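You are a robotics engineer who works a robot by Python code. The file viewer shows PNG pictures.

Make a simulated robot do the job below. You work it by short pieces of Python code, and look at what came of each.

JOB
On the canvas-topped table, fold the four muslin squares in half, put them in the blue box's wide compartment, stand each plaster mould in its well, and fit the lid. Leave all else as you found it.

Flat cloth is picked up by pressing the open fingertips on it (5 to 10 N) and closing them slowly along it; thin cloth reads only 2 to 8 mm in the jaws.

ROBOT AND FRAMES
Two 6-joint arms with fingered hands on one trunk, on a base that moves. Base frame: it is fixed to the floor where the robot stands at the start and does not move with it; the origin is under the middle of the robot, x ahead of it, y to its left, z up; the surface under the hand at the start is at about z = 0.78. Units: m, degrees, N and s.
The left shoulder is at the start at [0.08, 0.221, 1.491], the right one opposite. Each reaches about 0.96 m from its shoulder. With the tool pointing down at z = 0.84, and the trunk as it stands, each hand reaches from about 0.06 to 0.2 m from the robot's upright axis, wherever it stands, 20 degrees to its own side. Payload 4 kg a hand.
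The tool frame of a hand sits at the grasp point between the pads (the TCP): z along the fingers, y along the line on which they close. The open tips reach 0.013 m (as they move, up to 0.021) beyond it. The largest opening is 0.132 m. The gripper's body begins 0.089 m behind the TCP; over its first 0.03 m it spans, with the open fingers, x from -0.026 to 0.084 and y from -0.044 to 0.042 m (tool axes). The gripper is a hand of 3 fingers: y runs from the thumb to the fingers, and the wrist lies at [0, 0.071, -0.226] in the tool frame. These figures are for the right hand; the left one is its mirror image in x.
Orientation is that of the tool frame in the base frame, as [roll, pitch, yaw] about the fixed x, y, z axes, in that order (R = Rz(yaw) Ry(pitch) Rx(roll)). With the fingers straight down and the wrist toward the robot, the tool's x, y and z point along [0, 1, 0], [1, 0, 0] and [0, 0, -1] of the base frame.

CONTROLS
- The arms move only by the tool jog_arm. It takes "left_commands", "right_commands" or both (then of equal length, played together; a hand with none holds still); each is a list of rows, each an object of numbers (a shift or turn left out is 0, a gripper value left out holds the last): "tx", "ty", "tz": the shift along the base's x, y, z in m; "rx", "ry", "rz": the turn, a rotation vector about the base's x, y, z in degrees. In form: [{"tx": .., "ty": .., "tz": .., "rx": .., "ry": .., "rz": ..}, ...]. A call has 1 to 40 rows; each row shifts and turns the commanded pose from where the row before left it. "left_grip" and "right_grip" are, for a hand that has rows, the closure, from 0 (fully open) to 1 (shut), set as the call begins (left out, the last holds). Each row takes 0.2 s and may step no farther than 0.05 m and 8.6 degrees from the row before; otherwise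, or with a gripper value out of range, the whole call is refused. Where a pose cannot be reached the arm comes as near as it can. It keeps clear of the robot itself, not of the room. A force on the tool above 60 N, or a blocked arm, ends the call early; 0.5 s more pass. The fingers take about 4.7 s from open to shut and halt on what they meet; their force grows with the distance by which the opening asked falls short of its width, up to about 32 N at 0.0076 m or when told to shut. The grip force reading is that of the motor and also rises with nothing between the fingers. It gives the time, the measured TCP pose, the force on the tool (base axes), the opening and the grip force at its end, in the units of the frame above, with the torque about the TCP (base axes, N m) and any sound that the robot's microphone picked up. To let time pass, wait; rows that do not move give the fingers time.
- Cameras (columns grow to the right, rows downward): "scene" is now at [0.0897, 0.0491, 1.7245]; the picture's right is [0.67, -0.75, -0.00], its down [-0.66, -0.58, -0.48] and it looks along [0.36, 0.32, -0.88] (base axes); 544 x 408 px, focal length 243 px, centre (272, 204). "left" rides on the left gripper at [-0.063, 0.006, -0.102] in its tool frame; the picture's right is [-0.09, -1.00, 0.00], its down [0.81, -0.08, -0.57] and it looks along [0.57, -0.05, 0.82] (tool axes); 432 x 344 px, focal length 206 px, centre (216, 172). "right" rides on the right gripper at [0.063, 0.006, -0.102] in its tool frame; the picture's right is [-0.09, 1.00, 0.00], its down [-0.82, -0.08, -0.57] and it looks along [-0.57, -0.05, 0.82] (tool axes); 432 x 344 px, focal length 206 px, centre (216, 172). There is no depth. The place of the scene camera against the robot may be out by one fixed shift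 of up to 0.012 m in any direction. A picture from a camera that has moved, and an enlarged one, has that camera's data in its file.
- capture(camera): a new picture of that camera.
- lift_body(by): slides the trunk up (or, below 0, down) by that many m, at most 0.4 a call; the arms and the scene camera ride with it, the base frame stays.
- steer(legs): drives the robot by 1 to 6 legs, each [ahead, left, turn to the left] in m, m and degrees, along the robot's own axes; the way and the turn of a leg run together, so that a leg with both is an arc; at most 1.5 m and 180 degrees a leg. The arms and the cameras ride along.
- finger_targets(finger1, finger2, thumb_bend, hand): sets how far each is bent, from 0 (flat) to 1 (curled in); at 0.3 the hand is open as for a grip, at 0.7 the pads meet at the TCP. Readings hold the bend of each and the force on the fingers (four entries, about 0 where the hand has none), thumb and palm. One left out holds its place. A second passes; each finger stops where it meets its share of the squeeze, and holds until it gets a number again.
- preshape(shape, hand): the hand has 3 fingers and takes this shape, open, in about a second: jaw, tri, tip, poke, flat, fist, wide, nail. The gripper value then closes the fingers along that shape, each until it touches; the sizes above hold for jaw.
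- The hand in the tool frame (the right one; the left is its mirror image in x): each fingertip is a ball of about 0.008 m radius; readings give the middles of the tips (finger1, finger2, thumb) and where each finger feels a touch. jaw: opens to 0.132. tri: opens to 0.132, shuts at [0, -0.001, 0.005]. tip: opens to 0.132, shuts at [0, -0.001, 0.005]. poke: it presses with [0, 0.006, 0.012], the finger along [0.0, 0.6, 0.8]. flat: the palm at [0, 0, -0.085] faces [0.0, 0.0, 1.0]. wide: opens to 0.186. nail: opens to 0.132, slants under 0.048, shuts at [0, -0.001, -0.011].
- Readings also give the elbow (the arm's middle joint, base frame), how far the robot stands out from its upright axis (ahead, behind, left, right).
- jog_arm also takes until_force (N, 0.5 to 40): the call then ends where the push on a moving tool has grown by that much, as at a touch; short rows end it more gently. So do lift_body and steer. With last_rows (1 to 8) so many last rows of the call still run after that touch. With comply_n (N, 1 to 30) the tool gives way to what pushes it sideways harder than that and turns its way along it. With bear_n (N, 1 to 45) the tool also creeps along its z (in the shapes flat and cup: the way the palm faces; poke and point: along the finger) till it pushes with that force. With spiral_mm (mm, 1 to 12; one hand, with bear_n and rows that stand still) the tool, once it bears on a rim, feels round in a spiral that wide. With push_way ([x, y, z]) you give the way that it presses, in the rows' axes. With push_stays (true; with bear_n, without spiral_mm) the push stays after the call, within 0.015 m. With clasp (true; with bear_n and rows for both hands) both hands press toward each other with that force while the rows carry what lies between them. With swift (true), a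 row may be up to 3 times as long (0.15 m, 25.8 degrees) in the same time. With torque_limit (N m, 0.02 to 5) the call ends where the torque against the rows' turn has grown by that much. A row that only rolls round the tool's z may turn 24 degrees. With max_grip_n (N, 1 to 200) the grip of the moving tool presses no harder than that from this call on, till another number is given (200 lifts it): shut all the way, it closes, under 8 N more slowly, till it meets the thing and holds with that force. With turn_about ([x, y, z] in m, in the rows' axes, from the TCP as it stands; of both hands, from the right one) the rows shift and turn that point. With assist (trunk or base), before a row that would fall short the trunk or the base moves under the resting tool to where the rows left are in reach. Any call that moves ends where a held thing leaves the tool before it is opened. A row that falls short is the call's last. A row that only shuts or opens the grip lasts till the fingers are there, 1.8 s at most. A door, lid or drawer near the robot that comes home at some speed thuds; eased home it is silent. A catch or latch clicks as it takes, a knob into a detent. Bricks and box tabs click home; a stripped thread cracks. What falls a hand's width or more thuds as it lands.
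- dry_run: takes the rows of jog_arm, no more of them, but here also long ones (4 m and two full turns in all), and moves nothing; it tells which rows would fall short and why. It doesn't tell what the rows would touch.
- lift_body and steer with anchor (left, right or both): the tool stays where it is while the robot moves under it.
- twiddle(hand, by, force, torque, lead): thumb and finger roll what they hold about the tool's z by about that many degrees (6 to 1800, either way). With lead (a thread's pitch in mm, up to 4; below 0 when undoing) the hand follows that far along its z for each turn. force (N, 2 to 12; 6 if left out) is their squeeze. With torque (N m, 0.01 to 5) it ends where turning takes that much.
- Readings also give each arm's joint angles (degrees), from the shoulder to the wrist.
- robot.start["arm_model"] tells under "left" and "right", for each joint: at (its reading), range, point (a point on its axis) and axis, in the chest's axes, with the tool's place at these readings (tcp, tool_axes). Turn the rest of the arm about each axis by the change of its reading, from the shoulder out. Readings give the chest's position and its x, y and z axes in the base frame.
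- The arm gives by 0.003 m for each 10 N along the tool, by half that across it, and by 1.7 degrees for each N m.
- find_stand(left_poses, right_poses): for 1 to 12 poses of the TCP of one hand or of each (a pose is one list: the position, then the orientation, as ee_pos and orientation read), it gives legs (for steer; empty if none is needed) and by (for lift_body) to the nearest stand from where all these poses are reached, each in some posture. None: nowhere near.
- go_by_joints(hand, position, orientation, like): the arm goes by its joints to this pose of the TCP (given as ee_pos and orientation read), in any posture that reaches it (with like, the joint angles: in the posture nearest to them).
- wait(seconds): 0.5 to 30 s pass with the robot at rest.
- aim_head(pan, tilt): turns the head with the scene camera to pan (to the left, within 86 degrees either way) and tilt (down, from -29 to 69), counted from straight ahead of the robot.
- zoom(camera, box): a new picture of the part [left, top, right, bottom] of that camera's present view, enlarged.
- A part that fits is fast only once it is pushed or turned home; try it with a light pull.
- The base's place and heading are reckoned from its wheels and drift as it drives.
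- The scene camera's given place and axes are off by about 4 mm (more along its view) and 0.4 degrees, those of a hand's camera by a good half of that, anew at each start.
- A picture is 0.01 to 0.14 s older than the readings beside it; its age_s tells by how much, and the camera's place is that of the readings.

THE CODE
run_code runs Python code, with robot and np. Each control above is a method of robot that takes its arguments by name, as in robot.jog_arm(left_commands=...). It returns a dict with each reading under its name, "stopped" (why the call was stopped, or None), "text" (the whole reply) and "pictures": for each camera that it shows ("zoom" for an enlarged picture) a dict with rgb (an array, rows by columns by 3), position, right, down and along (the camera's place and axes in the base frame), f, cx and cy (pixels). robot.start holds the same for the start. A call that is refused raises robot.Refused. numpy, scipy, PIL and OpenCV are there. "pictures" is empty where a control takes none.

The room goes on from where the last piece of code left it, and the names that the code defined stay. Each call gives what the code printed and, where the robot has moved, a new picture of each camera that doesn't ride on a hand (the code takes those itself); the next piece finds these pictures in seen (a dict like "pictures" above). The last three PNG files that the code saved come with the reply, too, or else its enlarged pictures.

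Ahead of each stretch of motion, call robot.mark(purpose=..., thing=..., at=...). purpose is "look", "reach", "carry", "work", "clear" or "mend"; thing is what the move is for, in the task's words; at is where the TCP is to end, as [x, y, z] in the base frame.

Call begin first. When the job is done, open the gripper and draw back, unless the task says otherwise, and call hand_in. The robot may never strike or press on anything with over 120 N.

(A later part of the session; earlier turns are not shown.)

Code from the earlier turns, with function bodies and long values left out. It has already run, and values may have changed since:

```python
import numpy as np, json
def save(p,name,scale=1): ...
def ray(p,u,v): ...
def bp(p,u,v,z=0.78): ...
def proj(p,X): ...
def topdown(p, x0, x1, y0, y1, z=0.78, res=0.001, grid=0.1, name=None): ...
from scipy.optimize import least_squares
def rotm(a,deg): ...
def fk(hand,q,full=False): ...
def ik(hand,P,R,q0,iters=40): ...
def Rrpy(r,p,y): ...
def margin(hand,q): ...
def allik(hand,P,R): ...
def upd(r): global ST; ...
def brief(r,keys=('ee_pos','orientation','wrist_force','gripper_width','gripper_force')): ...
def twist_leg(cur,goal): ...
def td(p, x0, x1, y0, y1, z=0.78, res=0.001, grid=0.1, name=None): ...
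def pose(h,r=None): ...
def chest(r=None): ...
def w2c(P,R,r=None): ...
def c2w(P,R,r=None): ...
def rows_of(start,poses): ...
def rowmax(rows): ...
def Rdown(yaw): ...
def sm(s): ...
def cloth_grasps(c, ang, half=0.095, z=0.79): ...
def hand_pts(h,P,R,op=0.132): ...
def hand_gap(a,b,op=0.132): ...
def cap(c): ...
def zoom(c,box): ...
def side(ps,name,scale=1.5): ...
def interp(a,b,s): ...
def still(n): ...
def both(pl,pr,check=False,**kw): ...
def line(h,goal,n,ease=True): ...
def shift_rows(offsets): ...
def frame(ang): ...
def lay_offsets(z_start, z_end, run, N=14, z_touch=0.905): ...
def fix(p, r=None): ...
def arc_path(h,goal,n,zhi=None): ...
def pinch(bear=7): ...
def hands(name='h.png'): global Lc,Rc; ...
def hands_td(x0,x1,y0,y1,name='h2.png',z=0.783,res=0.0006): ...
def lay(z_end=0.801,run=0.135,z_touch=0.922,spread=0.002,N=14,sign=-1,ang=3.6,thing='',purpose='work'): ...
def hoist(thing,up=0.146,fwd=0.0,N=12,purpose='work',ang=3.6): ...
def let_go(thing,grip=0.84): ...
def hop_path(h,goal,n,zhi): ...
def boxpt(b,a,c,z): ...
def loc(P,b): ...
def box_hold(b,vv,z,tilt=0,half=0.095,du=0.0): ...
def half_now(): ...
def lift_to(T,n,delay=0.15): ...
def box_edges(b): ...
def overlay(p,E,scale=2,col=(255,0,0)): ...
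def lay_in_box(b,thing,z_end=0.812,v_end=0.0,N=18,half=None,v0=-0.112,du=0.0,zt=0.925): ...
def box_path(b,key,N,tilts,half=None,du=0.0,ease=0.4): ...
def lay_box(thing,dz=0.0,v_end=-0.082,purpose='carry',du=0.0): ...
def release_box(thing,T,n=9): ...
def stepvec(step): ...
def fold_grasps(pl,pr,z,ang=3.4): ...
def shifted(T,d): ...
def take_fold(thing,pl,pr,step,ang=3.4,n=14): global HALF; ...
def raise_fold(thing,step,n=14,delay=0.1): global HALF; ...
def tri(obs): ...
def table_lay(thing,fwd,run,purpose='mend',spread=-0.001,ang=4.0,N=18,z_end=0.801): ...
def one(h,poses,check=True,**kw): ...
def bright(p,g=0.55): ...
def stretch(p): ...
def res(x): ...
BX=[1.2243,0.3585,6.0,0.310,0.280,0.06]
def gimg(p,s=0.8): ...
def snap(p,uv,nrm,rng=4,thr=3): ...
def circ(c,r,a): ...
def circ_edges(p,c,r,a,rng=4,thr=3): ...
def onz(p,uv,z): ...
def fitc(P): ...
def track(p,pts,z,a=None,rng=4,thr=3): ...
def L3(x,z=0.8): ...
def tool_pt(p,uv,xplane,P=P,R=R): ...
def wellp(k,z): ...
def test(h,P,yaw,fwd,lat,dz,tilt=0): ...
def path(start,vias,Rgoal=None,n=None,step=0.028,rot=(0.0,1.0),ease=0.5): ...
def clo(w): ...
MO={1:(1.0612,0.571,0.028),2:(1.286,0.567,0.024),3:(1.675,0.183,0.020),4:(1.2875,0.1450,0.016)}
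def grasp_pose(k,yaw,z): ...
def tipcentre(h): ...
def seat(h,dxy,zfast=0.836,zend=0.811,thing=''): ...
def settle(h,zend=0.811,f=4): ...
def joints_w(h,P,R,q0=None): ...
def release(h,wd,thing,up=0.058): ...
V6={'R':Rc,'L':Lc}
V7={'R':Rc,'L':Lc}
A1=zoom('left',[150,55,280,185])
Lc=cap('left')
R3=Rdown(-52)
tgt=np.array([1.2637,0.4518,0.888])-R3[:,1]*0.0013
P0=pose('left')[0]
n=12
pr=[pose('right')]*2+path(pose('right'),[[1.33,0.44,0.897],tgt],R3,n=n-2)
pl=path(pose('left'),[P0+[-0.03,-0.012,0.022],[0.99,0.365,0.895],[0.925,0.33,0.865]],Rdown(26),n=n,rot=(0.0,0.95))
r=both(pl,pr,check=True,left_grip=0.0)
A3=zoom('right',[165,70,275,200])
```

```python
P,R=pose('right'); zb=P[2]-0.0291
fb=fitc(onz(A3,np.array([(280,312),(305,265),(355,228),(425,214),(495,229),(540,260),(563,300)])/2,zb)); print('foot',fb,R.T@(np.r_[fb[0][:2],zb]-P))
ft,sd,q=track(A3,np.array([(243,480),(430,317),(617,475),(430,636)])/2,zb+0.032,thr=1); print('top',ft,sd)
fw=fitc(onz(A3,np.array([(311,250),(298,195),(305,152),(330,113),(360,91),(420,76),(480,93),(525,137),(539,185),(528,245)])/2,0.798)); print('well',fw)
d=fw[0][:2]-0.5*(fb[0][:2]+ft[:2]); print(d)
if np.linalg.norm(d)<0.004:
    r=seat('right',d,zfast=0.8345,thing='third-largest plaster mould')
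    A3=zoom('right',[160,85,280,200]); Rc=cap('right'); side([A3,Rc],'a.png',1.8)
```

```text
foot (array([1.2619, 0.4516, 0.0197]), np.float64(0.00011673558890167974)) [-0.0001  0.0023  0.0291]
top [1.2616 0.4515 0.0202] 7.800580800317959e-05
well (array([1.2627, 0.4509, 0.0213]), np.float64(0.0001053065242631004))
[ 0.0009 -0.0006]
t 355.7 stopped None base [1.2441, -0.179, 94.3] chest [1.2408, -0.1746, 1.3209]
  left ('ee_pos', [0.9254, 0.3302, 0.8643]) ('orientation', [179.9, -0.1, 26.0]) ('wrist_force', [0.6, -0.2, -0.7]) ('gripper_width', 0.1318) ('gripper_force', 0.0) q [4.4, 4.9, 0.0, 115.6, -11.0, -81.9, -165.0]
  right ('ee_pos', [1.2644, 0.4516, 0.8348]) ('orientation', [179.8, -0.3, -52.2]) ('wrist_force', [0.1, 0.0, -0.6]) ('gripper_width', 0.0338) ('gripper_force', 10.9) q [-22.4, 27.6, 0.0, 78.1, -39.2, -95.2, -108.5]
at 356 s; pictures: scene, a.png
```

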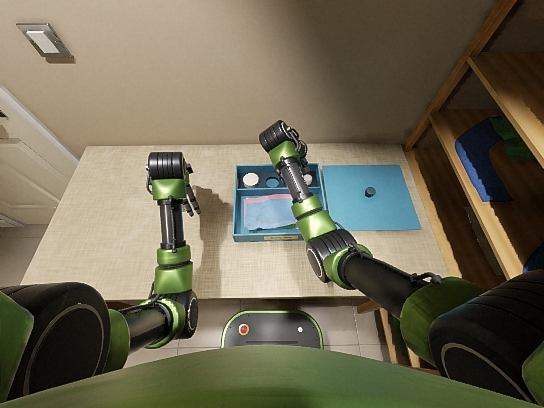

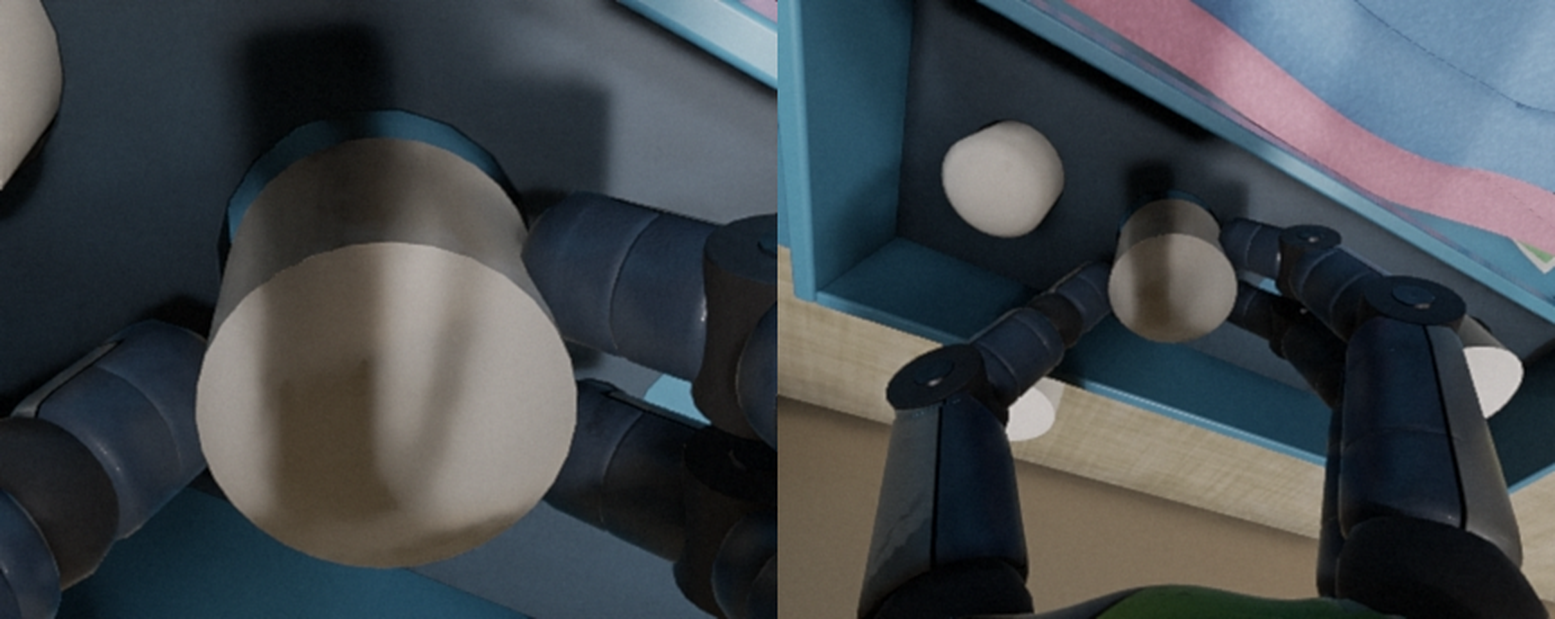

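```python
P,R=pose('right'); zb=P[2]-0.0291
fb=fitc(onz(A3,np.array([(232,245),(255,197),(310,155),(385,138),(450,152),(497,187),(524,228)])/1.8,zb))[0]
ft,sd,q=track(A3,np.array([(196,410),(390,242),(577,405),(390,567)])/1.8,zb+0.032,thr=1)
fw=fitc(onz(A3,np.array([(219,262),(221,222),(243,172),(290,130),(345,112),(392,109),(445,122),(492,155),(520,200)])/1.8,0.798))[0]
d=fw[:2]-0.5*(fb[:2]+ft[:2]); print(fb,ft,fw,d)
if np.linalg.norm(d)<0.0025:
    n_=7; rows=[dict(tz=float((0.8105-P[2])/n_)) for k in range(n_)]
    rows[0].update(tx=float(d[0]*0.5),ty=float(d[1]*0.5))
    r=upd(robot.jog_arm(right_commands=rows,until_force=4)); brief(r); print(r['right_finger forces'],r['right_fingertips'],r['right_ft_torque'])
    A3=zoom('right',[160,85,280,200]); Rc=cap('right'); side([A3,Rc],'a.png',1.6)
```

```text
[1.2625 0.4504 0.0198] [1.2623 0.4503 0.0201] [1.2631 0.4507 0.0211] [0.0007 0.0004]
t 358.0 stopped stopped in row 7 (right hand): the force on the tool changed by as much as was asked; the commanded pose now lies on the row's line, as far along as the tool got base [1.2441, -0.179, 94.3] chest [1.2407, -0.1746, 1.3208]
  left ('ee_pos', [0.9253, 0.3304, 0.8643]) ('orientation', [179.9, -0.1, 26.0]) ('wrist_force', [0.6, -0.7, -1.1]) ('gripper_width', 0.1318) ('gripper_force', 0.1) q [4.4, 4.9, 0.0, 115.6, -11.0, -81.9, -165.0]
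  right ('ee_pos', [1.2652, 0.4519, 0.8143]) ('orientation', [179.8, -0.3, -52.2]) ('wrist_force', [-0.5, 0.1, 0.2]) ('gripper_width', 0.0346) ('gripper_force', 10.7) q [-22.3, 27.1, 0.0, 75.5, -39.0, -92.7, -106.6]
[6.0, 4.7, 0.0, 0.1, 10.3, 0.1] [[0.0122, 0.0243, 0.0047], [-0.0116, 0.0234, 0.0051], [0.0, -0.0248, 0.004]] [0.01, -0.05, 0.01]
at 358 s; pictures: scene, a.png
```

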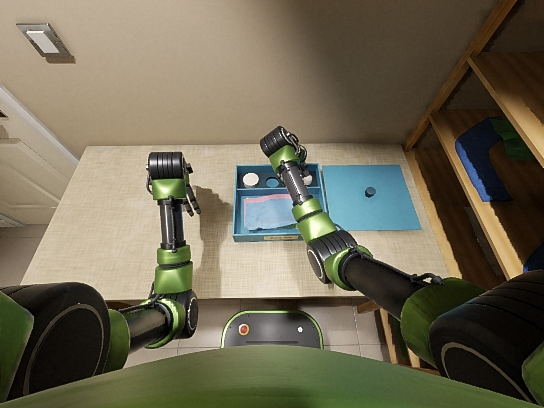

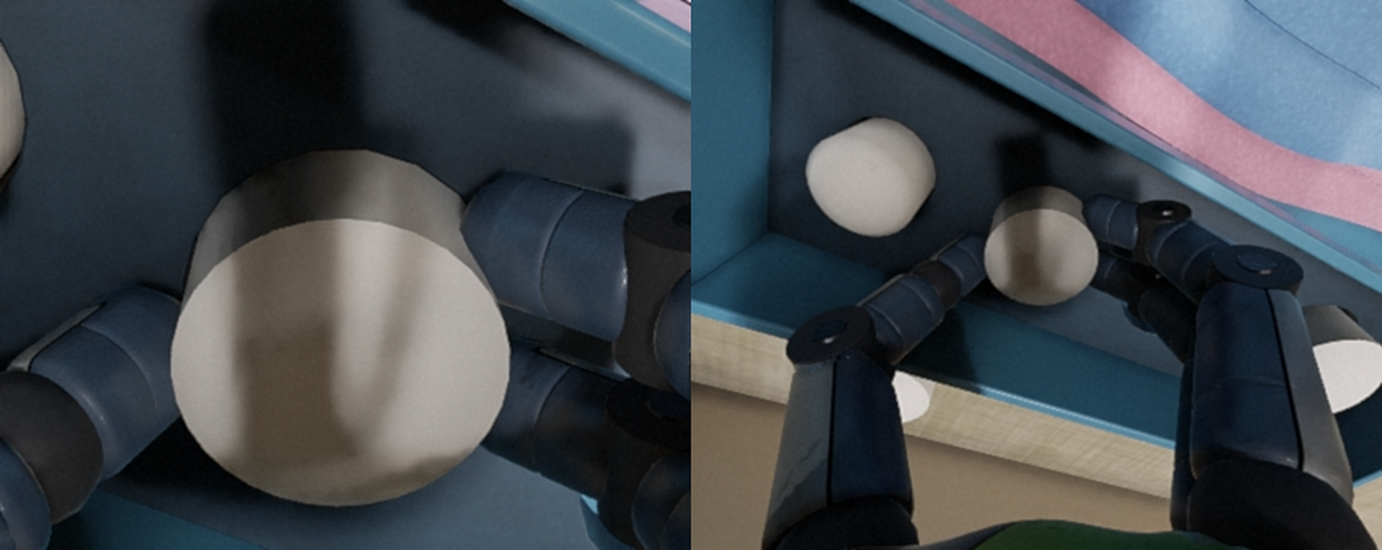

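```python
r=release('right',0.042,'third-largest plaster mould')
G2=grasp_pose(2,-53,0.8095)
P0=pose('right')[0]
robot.mark(purpose='reach',thing='second-largest plaster mould',at=G2[0].tolist())
r=one('right',path(pose('right'),[[1.272,0.50,0.880],[1.283,0.555,0.872],G2[0]+[0,0,0.045]],G2[1],n=6),grip=clo(0.068)); brief(r)
A2=zoom('right',[165,75,275,175]); Rc=cap('right'); side([A2,Rc],'a.png',1.6)
```

```text
t 358.8 stopped None base [1.2441, -0.179, 94.3] chest [1.2407, -0.1748, 1.3209]
  left ('ee_pos', [0.9253, 0.3301, 0.8643]) ('orientation', [179.9, -0.1, 26.0]) ('wrist_force', [0.6, -0.4, -1.1]) ('gripper_width', 0.1318) ('gripper_force', 0.0) q [4.4, 4.9, 0.0, 115.6, -11.0, -81.9, -165.0]
  right ('ee_pos', [1.2646, 0.4517, 0.8139]) ('orientation', [179.8, -0.2, -52.2]) ('wrist_force', [-0.4, 0.1, 0.7]) ('gripper_width', 0.0406) ('gripper_force', 0.0) q [-22.4, 27.1, 0.0, 75.3, -39.0, -92.7, -106.5]
[0.0, 0.0, 0.1, 0.0, 0.8, 0.1] [[0.0121, 0.0286, 0.0052], [-0.0117, 0.0266, 0.0044], [0.0, -0.0278, 0.0038]]
t 360.2 stopped None base [1.2441, -0.179, 94.3] chest [1.2408, -0.1747, 1.3209]
  left ('ee_pos', [0.9254, 0.3302, 0.8644]) ('orientation', [179.9, -0.1, 26.0]) ('wrist_force', [0.9, -0.7, -1.0]) ('gripper_width', 0.1318) ('gripper_force', 0.1) q [4.4, 4.9, 0.0, 115.6, -11.0, -81.9, -165.0]
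  right ('ee_pos', [1.2651, 0.4522, 0.8718]) ('orientation', [179.8, -0.2, -52.2]) ('wrist_force', [0.0, -0.2, -0.9]) ('gripper_width', 0.043) ('gripper_force', 0.2) q [-22.3, 28.9, 0.0, 82.3, -39.6, -99.4, -112.1]
t 361.9 stopped None base [1.2441, -0.179, 94.3] chest [1.2408, -0.1739, 1.3209]
  left ('ee_pos', [0.9254, 0.3302, 0.8643]) ('orientation', [179.9, -0.1, 26.0]) ('wrist_force', [0.4, -0.4, -1.2]) ('gripper_width', 0.1318) ('gripper_force', 0.1) q [4.4, 4.8, 0.0, 115.7, -11.0, -81.9, -165.0]
  right ('ee_pos', [1.2861, 0.5678, 0.8548]) ('orientation', [-179.8, -0.2, -52.7]) ('wrist_force', [-0.4, -0.1, 0.1]) ('gripper_width', 0.0666) ('gripper_force', 0.2) q [-16.2, 47.0, 0.0, 47.5, -38.6, -82.9, -105.9]
at 362 s; pictures: scene, a.png
```

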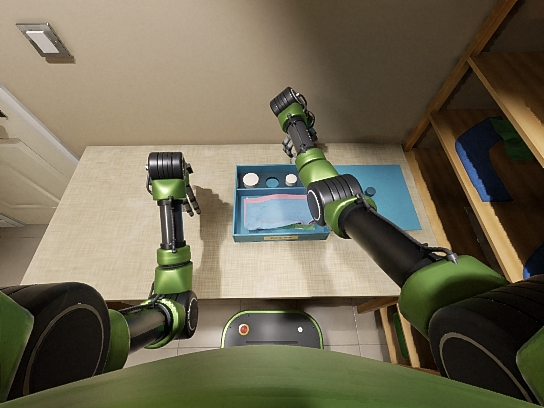

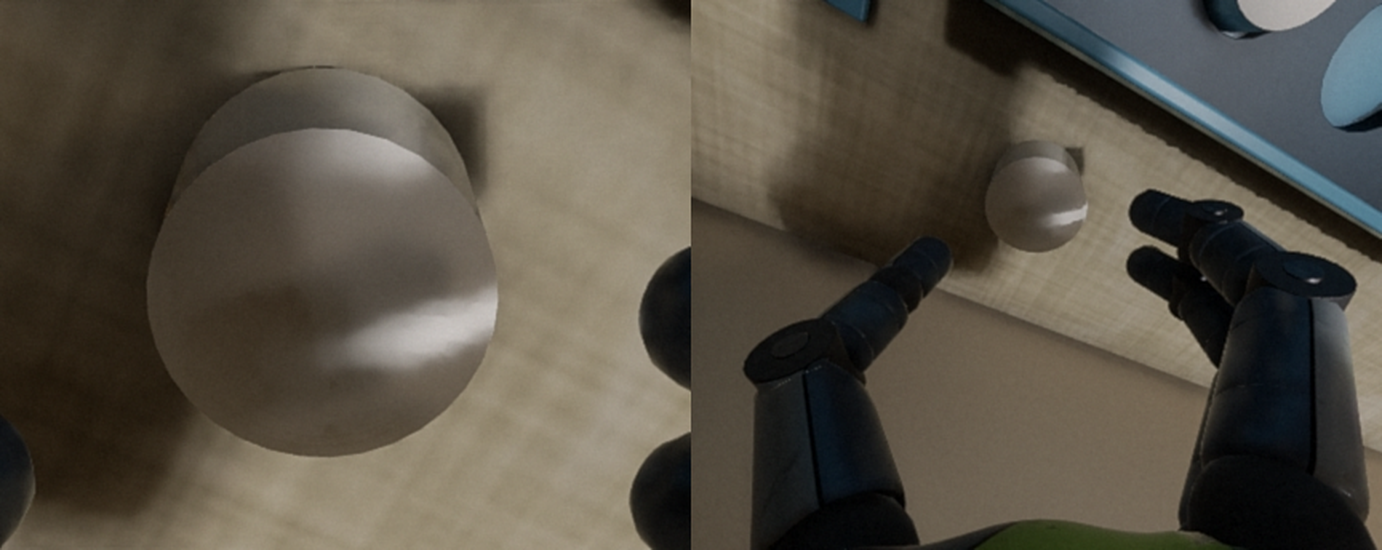

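```python
x,sd,q=track(A2,np.array([(147,300),(325,128),(498,295),(325,457)])/1.6,0.812,thr=1); print('m2',x,sd)
assert np.linalg.norm(x[:2]-np.array(MO[2][:2]))<0.005
MO[2]=(x[0],x[1],0.024); G2=grasp_pose(2,-53,0.8095)
r=one('right',path(pose('right'),[G2[0]],G2[1],n=4))
r=upd(robot.jog_arm(right_commands=still(2),right_grip=1,max_grip_n=11)); brief(r)
print(r['right_fingertips'],r['right_finger forces'],tipcentre('right'))
ZG=pose('right')[0][2]
assert 0.036<r['right_gripper_width']<0.048
R2=Rdown(-53); tgt=np.array([1.1930,0.4436,0.888])-R2[:,1]*0.0016
P0=pose('right')[0]
robot.mark(purpose='carry',thing='second-largest plaster mould',at=wellp(2,0.815).tolist())
pr=path(pose('right'),[P0+[0,0,0.045],P0+[-0.015,-0.022,0.082],[1.22,0.48,0.897],tgt],R2,n=10)
print(min(hand_gap(pose('left'),b,0.132) for b in pr))
r=one('right',pr); brief(r)
A2=zoom('right',[160,70,280,205]); save(A2,'a.png',2)
```

```text
m2 [1.2857 0.5679 0.0239] 5.5403324475355e-05
t 365.7 stopped None base [1.2441, -0.179, 94.3] chest [1.2408, -0.174, 1.3209]
  left ('ee_pos', [0.9254, 0.3303, 0.8643]) ('orientation', [179.9, -0.1, 26.0]) ('wrist_force', [0.6, -0.3, -1.0]) ('gripper_width', 0.1318) ('gripper_force', 0.1) q [4.4, 4.8, 0.0, 115.7, -11.0, -81.9, -165.0]
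  right ('ee_pos', [1.2867, 0.5679, 0.8091]) ('orientation', [-179.9, 0.1, -53.0]) ('wrist_force', [-0.2, 0.3, -0.3]) ('gripper_width', 0.043) ('gripper_force', 11.2) q [-16.1, 48.3, 0.0, 37.5, -39.5, -75.9, -99.9]
[[0.0121, 0.0296, 0.0059], [-0.0124, 0.0292, 0.0057], [0.0002, -0.029, 0.0026]] [5.1, 4.4, 0.0, 0.1, 9.7, 0.1] [0.0003 0.0015 0.0305]
0.10358845844287098
t 368.2 stopped None base [1.2441, -0.179, 94.3] chest [1.2404, -0.1747, 1.3209]
  left ('ee_pos', [0.9252, 0.3302, 0.8643]) ('orientation', [179.9, -0.1, 26.0]) ('wrist_force', [0.6, -0.5, -0.9]) ('gripper_width', 0.1318) ('gripper_force', 0.0) q [4.4, 4.9, 0.0, 115.6, -11.0, -81.9, -165.0]
  right ('ee_pos', [1.1938, 0.4442, 0.8893]) ('orientation', [-179.8, 0.2, -53.0]) ('wrist_force', [0.3, -0.1, -1.5]) ('gripper_width', 0.0424) ('gripper_force', 11.0) q [-29.1, 34.0, 0.0, 76.6, -41.5, -103.2, -105.9]
at 368 s; pictures: scene, a.png
```

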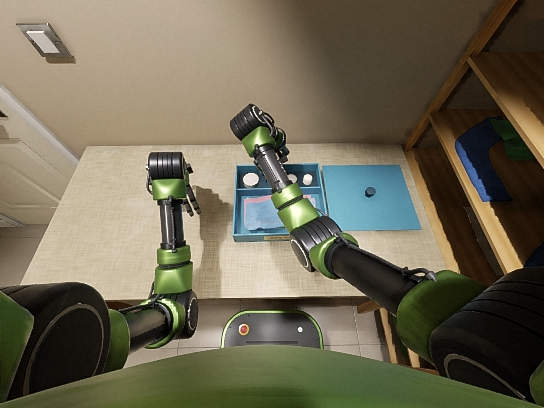

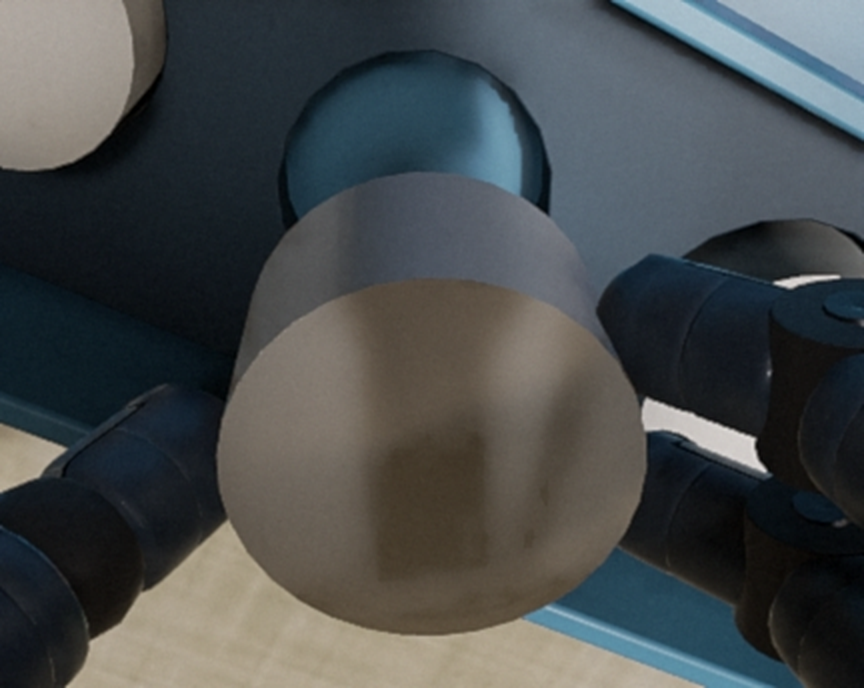

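```python
P,R=pose('right'); zb=P[2]-0.0291
fb=fitc(onz(A2,np.array([(258,282),(285,232),(345,190),(425,171),(500,188),(555,222),(587,270)])/2,zb)); print('foot',fb,R.T@(np.r_[fb[0][:2],zb]-P))
ft,sd,q=track(A2,np.array([(217,460),(435,278),(647,455),(432,635)])/2,zb+0.032,thr=1); print('top',ft,sd)
fw=fitc(onz(A2,np.array([(284,225),(279,180),(287,135),(312,95),(350,66),(415,50),(480,66),(525,105),(551,170),(549,212)])/2,0.798)); print('well',fw)
d=fw[0][:2]-0.5*(fb[0][:2]+ft[:2]); print(d)
if np.linalg.norm(d)<0.004:
    r=seat('right',d,zfast=0.8345,thing='second-largest plaster mould')
    A2=zoom('right',[155,80,285,205]); Rc=cap('right'); side([A2,Rc],'a.png',1.8)
```

```text
foot (array([1.1918, 0.4431, 0.024 ]), np.float64(0.00012638577654834125)) [-0.0002  0.0024  0.0291]
top [1.1912 0.443  0.0237] 0.00016245571185514955
well (array([1.1932, 0.4432, 0.0252]), np.float64(8.474242922640585e-05))
[0.0017 0.0002]
t 369.5 stopped None base [1.2441, -0.179, 94.3] chest [1.2406, -0.1745, 1.3209]
  left ('ee_pos', [0.9252, 0.3302, 0.8643]) ('orientation', [179.9, -0.1, 26.0]) ('wrist_force', [0.4, -0.7, -1.0]) ('gripper_width', 0.1318) ('gripper_force', 0.0) q [4.4, 4.9, 0.0, 115.6, -11.0, -81.9, -165.0]
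  right ('ee_pos', [1.1958, 0.4443, 0.8338]) ('orientation', [179.8, -0.5, -53.1]) ('wrist_force', [-0.2, -0.3, -1.2]) ('gripper_width', 0.0425) ('gripper_force', 10.9) q [-28.8, 32.6, 0.0, 69.6, -40.2, -97.3, -100.9]
at 370 s; pictures: scene, a.png
```

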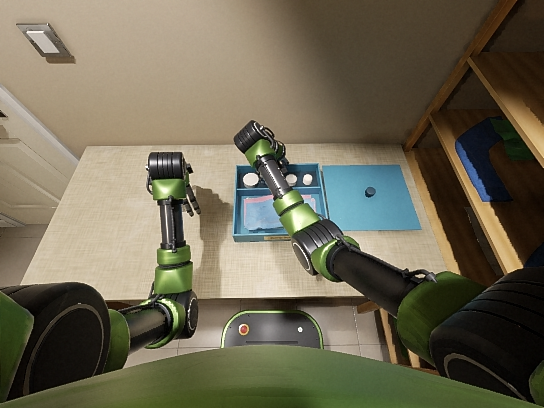

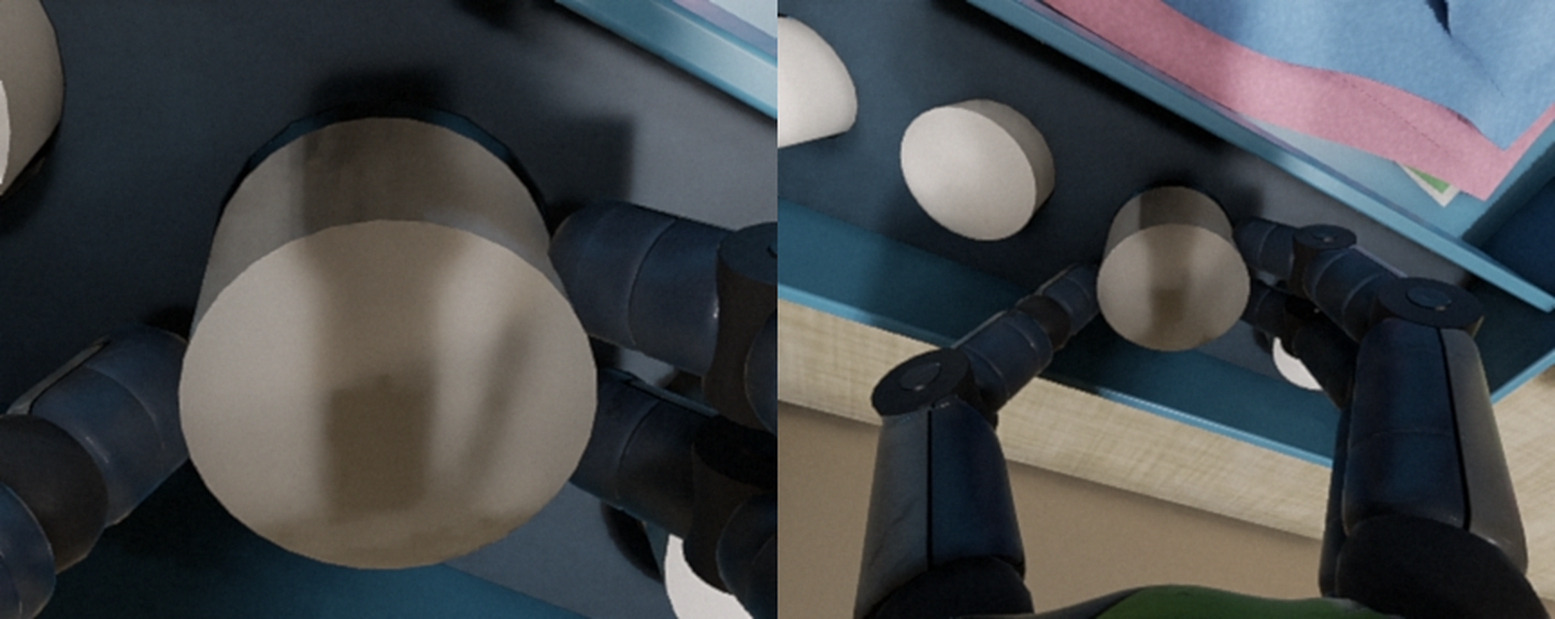

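```python
P,R=pose('right'); zb=P[2]-0.0291
fb=fitc(onz(A2,np.array([(218,225),(245,178),(303,135),(380,117),(455,132),(510,168),(545,220)])/1.8,zb))[0]
ft,sd,q=track(A2,np.array([(179,400),(390,220),(597,395),(390,569)])/1.8,zb+0.032,thr=1)
fw=fitc(onz(A2,np.array([(222,205),(250,155),(295,120),(380,100),(460,117),(505,148),(545,203)])/1.8,0.798))[0]
d=fw[:2]-0.5*(fb[:2]+ft[:2]); print(fb,ft,fw,d)
d=np.array([1.1932,0.4432])*0.5+fw[:2]*0.5-0.5*(fb[:2]+ft[:2]); print(d)
if np.linalg.norm(d)<0.0025:
    n_=7; rows=[dict(tz=float((0.8105-P[2])/n_)) for k in range(n_)]
    rows[0].update(tx=float(d[0]*0.5),ty=float(d[1]*0.5))
    r=upd(robot.jog_arm(right_commands=rows,until_force=4)); brief(r); print(r['right_finger forces'],r['right_fingertips'],r['right_ft_torque'])
    A2=zoom('right',[155,80,285,205]); Rc=cap('right'); side([A2,Rc],'a.png',1.6)
```

```text
[1.1937 0.4431 0.0244] [1.1935 0.4432 0.0237] [1.1934 0.4434 0.0252] [-0.0002  0.0002]
[-0.0003  0.0001]
t 371.7 stopped stopped in row 7 (right hand): the force on the tool changed by as much as was asked; the commanded pose now lies on the row's line, as far along as the tool got base [1.2441, -0.179, 94.3] chest [1.2405, -0.1745, 1.3209]
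  left ('ee_pos', [0.9252, 0.3305, 0.8641]) ('orientation', [179.9, -0.1, 26.0]) ('wrist_force', [0.4, -1.3, -0.7]) ('gripper_width', 0.1318) ('gripper_force', 0.1) q [4.4, 4.9, 0.0, 115.6, -11.0, -81.9, -165.0]
  right ('ee_pos', [1.1954, 0.4445, 0.8149]) ('orientation', [179.8, -0.5, -53.0]) ('wrist_force', [0.4, -0.8, 0.1]) ('gripper_width', 0.0427) ('gripper_force', 10.7) q [-28.9, 32.4, 0.0, 66.8, -40.0, -95.0, -99.0]
[4.6, 5.5, 0.1, 0.0, 9.9, 0.0] [[0.0121, 0.0296, 0.0059], [-0.0125, 0.0283, 0.0052], [-0.0001, -0.0288, 0.0038]] [0.11, 0.08, 0.06]
at 372 s; pictures: scene, a.png
```

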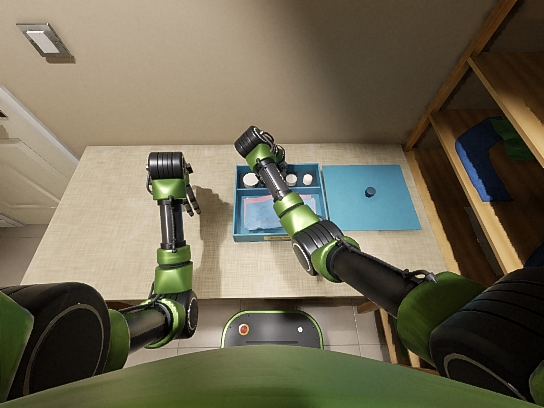

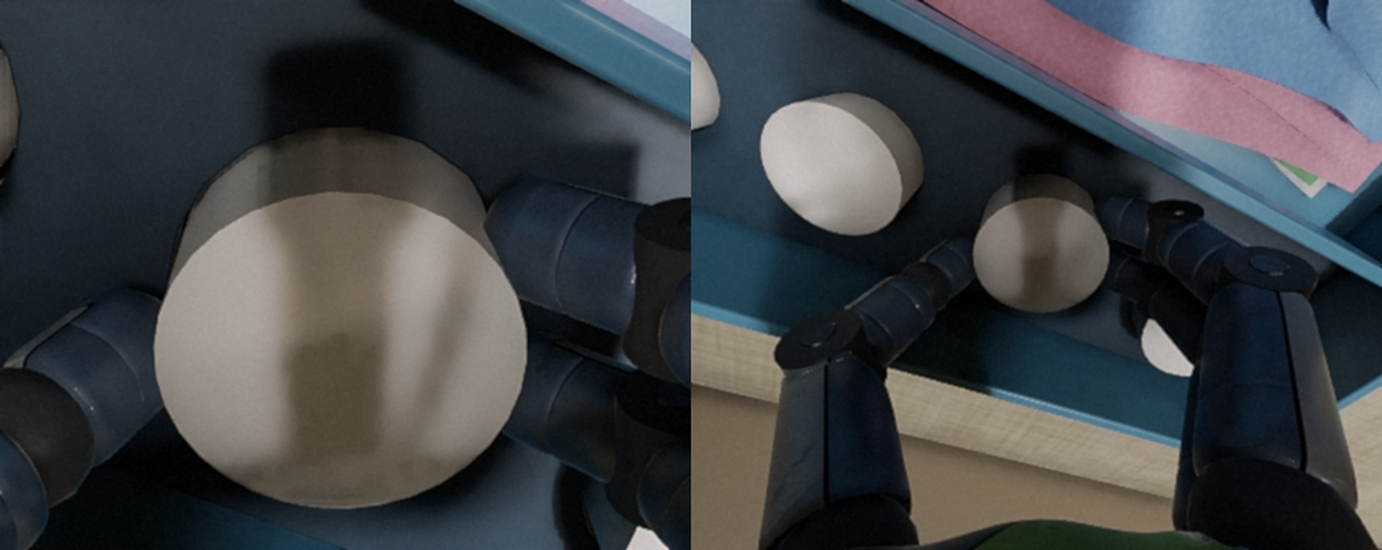

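```python
k7=np.array([(147,245),(160,170),(175,345),(240,420),(320,465),(375,469),(156,300)])/1.6
k6=np.array([(236,392),(260,425),(310,447),(360,452),(420,443),(470,415),(488,378)])/1.6
ks=np.array([(460,352),(475,323),(498,314),(530,325),(548,355)])/2
for z in (0.82,0.825,0.83,0.835): print(z,fitc(onz(V7['knob'],k7,z))[0],fitc(onz(V6['knob'],k6,z))[0],fitc(onz(V6['lidS'],ks,z))[0])
for z in (0.79,0.795,0.80): print('stem base',z,fitc(onz(V6['knob'],np.array([(268,165),(285,140),(320,125),(360,121),(400,131),(428,152)])/1.6,z))[0])
for z in (0.805,0.81,0.815): print('knob underside',z,fitc(onz(V6['knob'],np.array([(233,270),(250,245),(300,213),(355,204),(410,216),(460,243),(476,265)])/1.6,z))[0])
LC=np.array([(62,123),(763,113),(966,698),(146,712)])/2
for z in (0.79,0.795,0.80):
    c=onz(V6['lidS'],LC,z); print(z,c.mean(0),[round(np.linalg.norm(c[i]-c[(i+1)%4]),4) for i in range(4)],[round((np.degrees(np.arctan2(*(c[(i+1)%4]-c[i])[[1,0]]))+45)%90-45,2) for i in range(4)])
for z in (0.79,0.795,0.80):
    print(z,onz(V6['edge'],(np.array([(742,78),(1373,212),(1220,520)])-[691,0])/1.6,z),onz(V6['lidS'],LC[[2,0]],z))
```

```text
0.82 [1.5496 0.4183 0.0167] [1.5521 0.4151 0.0165] [1.5525 0.4175 0.0174]
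0.825 [1.5483 0.4164 0.0162] [1.5576 0.4042 0.0158] [1.5503 0.4141 0.0173]
0.83 [1.547  0.4144 0.0158] [1.5631 0.3933 0.0152] [1.5482 0.4107 0.0171]
0.835 [1.5458 0.4124 0.0153] [1.5687 0.3825 0.0146] [1.546  0.4073 0.017 ]
stem base 0.79 [1.5518 0.4154 0.0114]
stem base 0.795 [1.5563 0.4065 0.011 ]
stem base 0.8 [1.5608 0.3976 0.0107]
knob underside 0.805 [1.5533 0.4133 0.0161]
knob underside 0.81 [1.5583 0.4036 0.0155]
knob underside 0.815 [1.5632 0.3938 0.015 ]
0.79 [1.553  0.4184 0.79  ] [np.float64(0.31), np.float64(0.2811), np.float64(0.3106), np.float64(0.2813)] [np.float64(5.41), np.float64(5.16), np.float64(5.45), np.float64(5.02)]
0.795 [1.5509 0.4151 0.795 ] [np.float64(0.3079), np.float64(0.2792), np.float64(0.3086), np.float64(0.2795)] [np.float64(5.41), np.float64(5.16), np.float64(5.45), np.float64(5.02)]
0.8 [1.5488 0.4119 0.8   ] [np.float64(0.3059), np.float64(0.2774), np.float64(0.3066), np.float64(0.2776)] [np.float64(5.41), np.float64(5.16), np.float64(5.45), np.float64(5.02)]
0.79 [[1.7164 0.2917 0.79  ]
 [1.4942 0.2707 0.79  ]
 [1.3902 0.5359 0.79  ]] [[1.7201 0.2932 0.79  ]
 [1.3862 0.5439 0.79  ]]
0.795 [[1.7159 0.2866 0.795 ]
 [1.5004 0.2662 0.795 ]
 [1.3997 0.5233 0.795 ]] [[1.7169 0.2907 0.795 ]
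 [1.3852 0.5398 0.795 ]]
0.8 [[1.7154 0.2815 0.8   ]
 [1.5067 0.2617 0.8   ]
 [1.4091 0.5107 0.8   ]] [[1.7137 0.2882 0.8   ]
 [1.3843 0.5356 0.8   ]]
at 372 s; pictures: none, as the robot has not moved
```

```python
r=release('right',0.0495,'second-largest plaster mould')
V8={'R':cap('right')}
MO['k']=(1.551,0.417,0.0165)
GK=grasp_pose('k',-36,0.8155)
P0=pose('right')[0]
robot.mark(purpose='reach',thing="lid's knob",at=GK[0].tolist())
r=one('right',path(pose('right'),[P0+[0.05,-0.002,0.016],[1.42,0.428,0.890],[1.53,0.419,0.872],GK[0]+[0,0,0.042]],GK[1],n=12),grip=clo(0.056)); brief(r)
AK=zoom('right',[175,80,265,170]); Rc=cap('right'); side([AK,Rc],'a.png',1.6)
V8['box']=fix(zoom('scene',[218,153,346,249])); save(V8['box'],'b.png',2.2)
save(V8['R'],'c.png',2)
```

```text
t 372.9 stopped None base [1.2441, -0.179, 94.3] chest [1.2405, -0.1746, 1.3209]
  left ('ee_pos', [0.9252, 0.3302, 0.8643]) ('orientation', [179.9, -0.1, 26.0]) ('wrist_force', [0.5, -0.9, -0.8]) ('gripper_width', 0.1318) ('gripper_force', 0.0) q [4.4, 4.9, 0.0, 115.6, -11.0, -81.9, -165.0]
  right ('ee_pos', [1.1955, 0.4443, 0.8149]) ('orientation', [179.8, -0.4, -53.0]) ('wrist_force', [0.5, -0.6, -0.4]) ('gripper_width', 0.049) ('gripper_force', 0.1) q [-28.9, 32.4, 0.0, 66.8, -40.0, -95.0, -99.0]
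[0.0, 0.0, 0.0, 0.0, 0.0, 0.0] [[0.012, 0.0329, 0.0046], [-0.0114, 0.0322, 0.0051], [-0.0003, -0.0323, 0.0036]]
t 374.4 stopped None base [1.2441, -0.179, 94.3] chest [1.2405, -0.1747, 1.3209]
  left ('ee_pos', [0.9252, 0.3302, 0.8643]) ('orientation', [179.9, -0.1, 26.0]) ('wrist_force', [0.6, -0.8, -0.6]) ('gripper_width', 0.1318) ('gripper_force', 0.0) q [4.4, 4.9, 0.0, 115.6, -11.0, -81.9, -165.0]
  right ('ee_pos', [1.1957, 0.4438, 0.8726]) ('orientation', [179.8, -0.4, -53.0]) ('wrist_force', [0.0, -0.4, -1.3]) ('gripper_width', 0.0496) ('gripper_force', 0.0) q [-28.9, 33.6, 0.0, 74.5, -40.8, -101.7, -104.8]
t 377.8 stopped None base [1.2441, -0.179, 94.3] chest [1.2419, -0.175, 1.3209]
  left ('ee_pos', [0.9261, 0.3303, 0.8646]) ('orientation', [179.9, 0.0, 26.0]) ('wrist_force', [0.3, -1.0, -0.5]) ('gripper_width', 0.1318) ('gripper_force', 0.2) q [4.4, 4.9, 0.0, 115.5, -11.0, -81.8, -165.0]
  right ('ee_pos', [1.5521, 0.4186, 0.8575]) ('orientation', [179.7, 0.2, -36.0]) ('wrist_force', [-1.1, -0.2, -0.3]) ('gripper_width', 0.0559) ('gripper_force', 0.0) q [11.6, 13.1, 0.0, 103.7, -18.0, -81.1, -154.0]
at 378 s; pictures: scene, a.png, b.png, c.png
```

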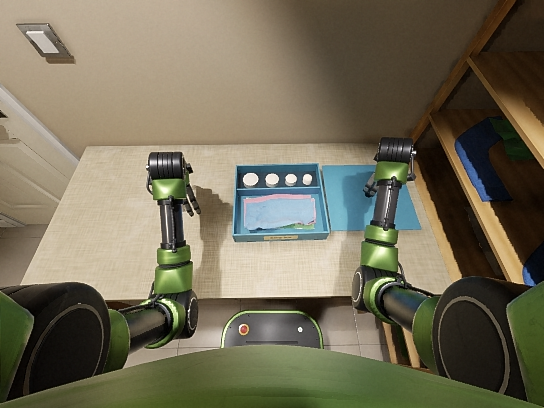

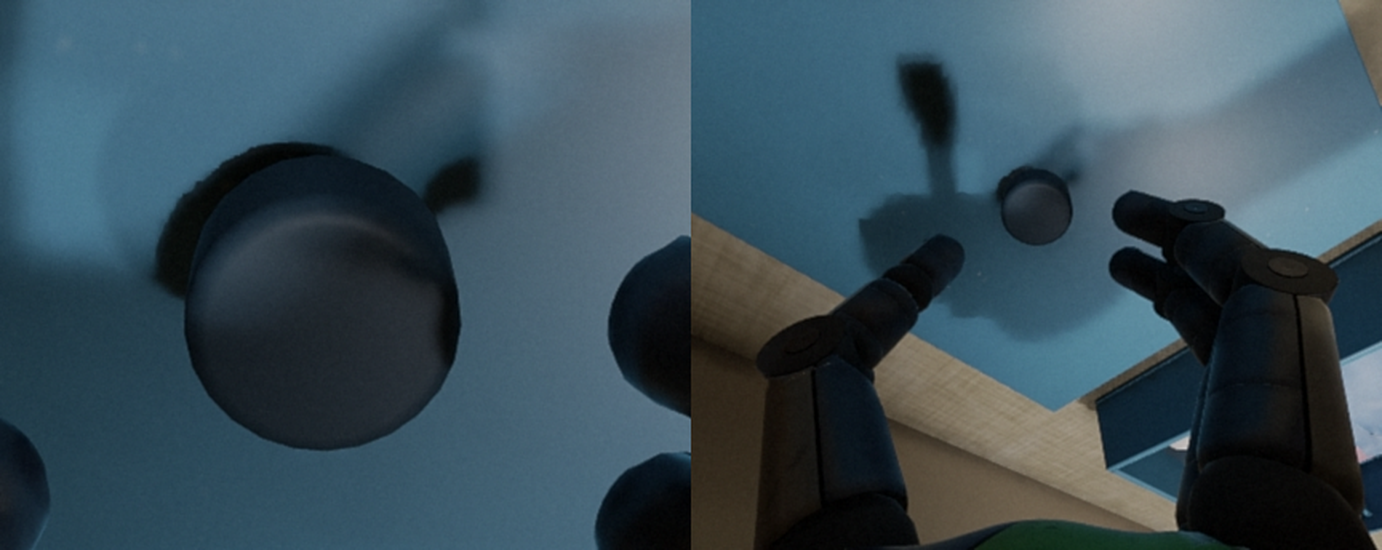

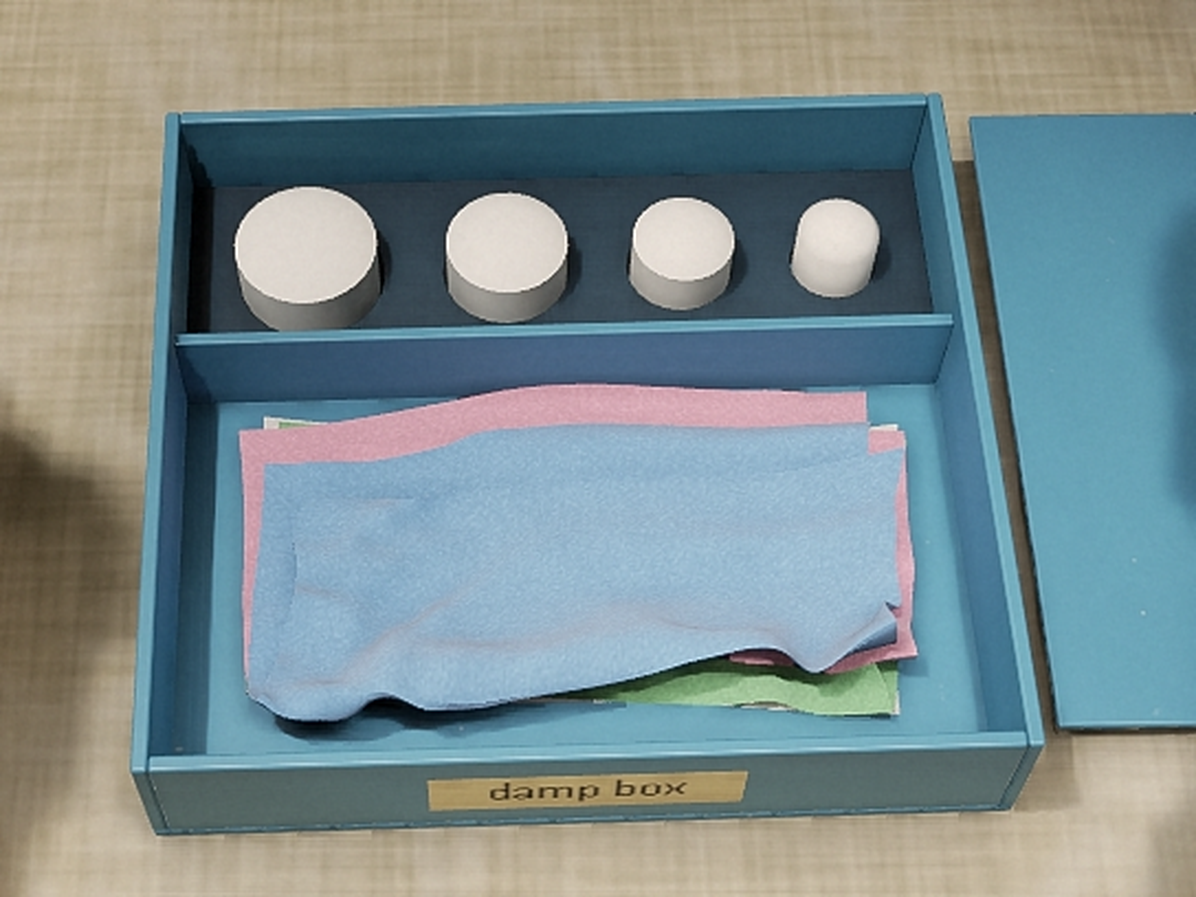

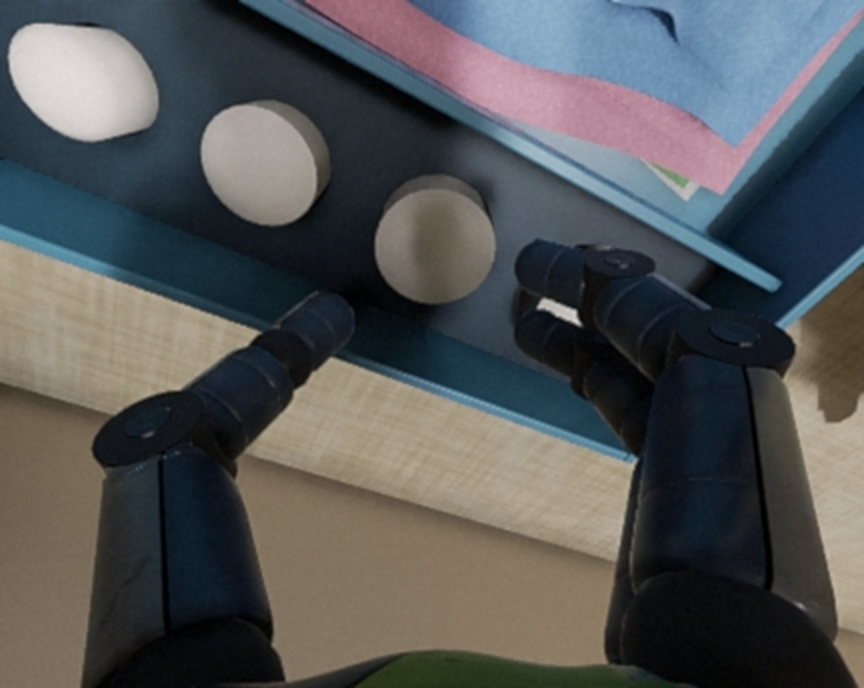

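```python
def line_edge(p,a,b,rng=3,thr=3,n=40,lo=0.06,hi=0.94):
    a=np.array(a,float);b=np.array(b,float); t=(b-a)/np.linalg.norm(b-a); nr=np.array([t[1],-t[0]])
    uv=a[None]+np.linspace(lo,hi,n)[:,None]*(b-a)[None]
    q,ok=snap(p,uv,np.tile(nr,(n,1)),rng,thr); return q[ok]
def rect_fit(pts_by_side,x0):
    # sides: far(+v), right(+u), near(-v), left(-u); x=(cx,cy,yaw,L,W)
    def res(x):
        u_,v_,_=frame(x[2]); c=np.array([x[0],x[1],0]); out=[]
        for P_,(ax,sg,hl) in zip(pts_by_side,[(v_,1,x[4]/2),(u_,1,x[3]/2),(v_,-1,x[4]/2),(u_,-1,x[3]/2)]):
            if P_ is not None and len(P_): out+=list(((P_-c)@ax)*sg-hl)
        return np.array(out)*1000
    s=least_squares(res,x0,loss='soft_l1',f_scale=0.3); return s.x,np.std(s.fun)
Bp=V8['box']; C=np.array([(165,114),(941,93),(1044,743),(130,771)])/2.2
c=onz(Bp,C,0.84); print(c.mean(0),[round(np.linalg.norm(c[i]-c[(i+1)%4]),4) for i in range(4)],[round((np.degrees(np.arctan2(*(c[(i+1)%4]-c[i])[[1,0]]))+45)%90-45,2) for i in range(4)])
sides=[onz(Bp,line_edge(Bp,C[i],C[(i+1)%4],rng=2),0.84) for i in range(4)]
print('box',rect_fit(sides,BX[:5]))
Lp=V6['lidS']; sides=[onz(Lp,line_edge(Lp,LC[i],LC[(i+1)%4],rng=2),0.789) for i in range(4)]
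print('lid',rect_fit(sides,[1.553,0.418,5.3,0.31,0.28]))
for z in (0.817,0.819): print('knob',z,fitc(onz(AK,np.array([(185,320),(195,365),(225,412),(265,438),(325,450),(385,436),(430,400),(455,355),(461,315)])/1.6,z)))
print('knob low',fitc(onz(AK,np.array([(200,228),(225,190),(270,164),(325,154),(375,166),(415,192),(440,225)])/1.6,0.803)))
print('lid corner in hand cam',onz(Rc,[( (1054-691)/1.6,411/1.6)],0.789), 'box far-right corner',onz(Rc,[((1107-691)/1.6,470/1.6)],0.84),c[1])
```

```text
[1.2249 0.3569 0.84  ] [np.float64(0.3113), np.float64(0.2823), np.float64(0.3102), np.float64(0.2819)] [np.float64(6.37), np.float64(6.06), np.float64(6.29), np.float64(6.26)]
box (array([1.2252, 0.3567, 6.2351, 0.3109, 0.2831]), np.float64(0.12911417205188813))
lid (array([1.5535, 0.4188, 5.2415, 0.3115, 0.2834]), np.float64(0.13355304793065725))
knob 0.817 (array([1.5499, 0.4195, 0.0168]), np.float64(0.00010230469103031897))
knob 0.819 (array([1.5506, 0.4189, 0.0165]), np.float64(0.00010086527209957092))
knob low (array([1.5498, 0.4199, 0.0174]), np.float64(9.24104190099915e-05))
lid corner in hand cam [[1.3868 0.5421 0.789 ]] box far-right corner [[1.3634 0.5121 0.84  ]] [1.3644 0.5144 0.84  ]
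at 378 s; pictures: none, as the robot has not moved
```

```python
MO['k']=(1.5503,0.4192,0.0165); GK=grasp_pose('k',-36,0.8152)
robot.mark(purpose='reach',thing="lid's knob",at=GK[0].tolist())
r=one('right',path(pose('right'),[GK[0]],GK[1],n=4))
r=upd(robot.jog_arm(right_commands=still(2),right_grip=1,max_grip_n=30)); brief(r)
print(r['right_fingertips'],r['right_finger forces'],tipcentre('right'),r['right_ft_torque'])
PK=pose('right')
V9={'R':cap('right'),'lid':fix(zoom('scene',[315,152,435,242]))}
save(V9['R'],'a.png',2); save(V9['lid'],'b.png',2)
```

```text
t 381.4 stopped None base [1.2441, -0.179, 94.3] chest [1.2419, -0.1749, 1.3209]
  left ('ee_pos', [0.9261, 0.3303, 0.8646]) ('orientation', [179.9, 0.0, 26.0]) ('wrist_force', [0.6, -0.9, -0.7]) ('gripper_width', 0.1318) ('gripper_force', 0.0) q [4.4, 4.9, 0.0, 115.6, -11.0, -81.9, -165.0]
  right ('ee_pos', [1.5506, 0.4201, 0.8149]) ('orientation', [-179.8, 0.1, -36.0]) ('wrist_force', [0.0, -0.2, 0.0]) ('gripper_width', 0.0269) ('gripper_force', 20.9) q [11.3, 11.2, 0.0, 98.8, -19.0, -74.3, -151.5]
[[0.0124, 0.02, 0.0055], [-0.0116, 0.0184, 0.0056], [-0.0003, -0.0207, 0.0028]] [9.0, 8.4, 0.0, 0.1, 17.3, 0.1] [0.0016 0.001  0.0218] [-0.01, 0.04, 0.02]
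at 381 s; pictures: scene, a.png, b.png
```

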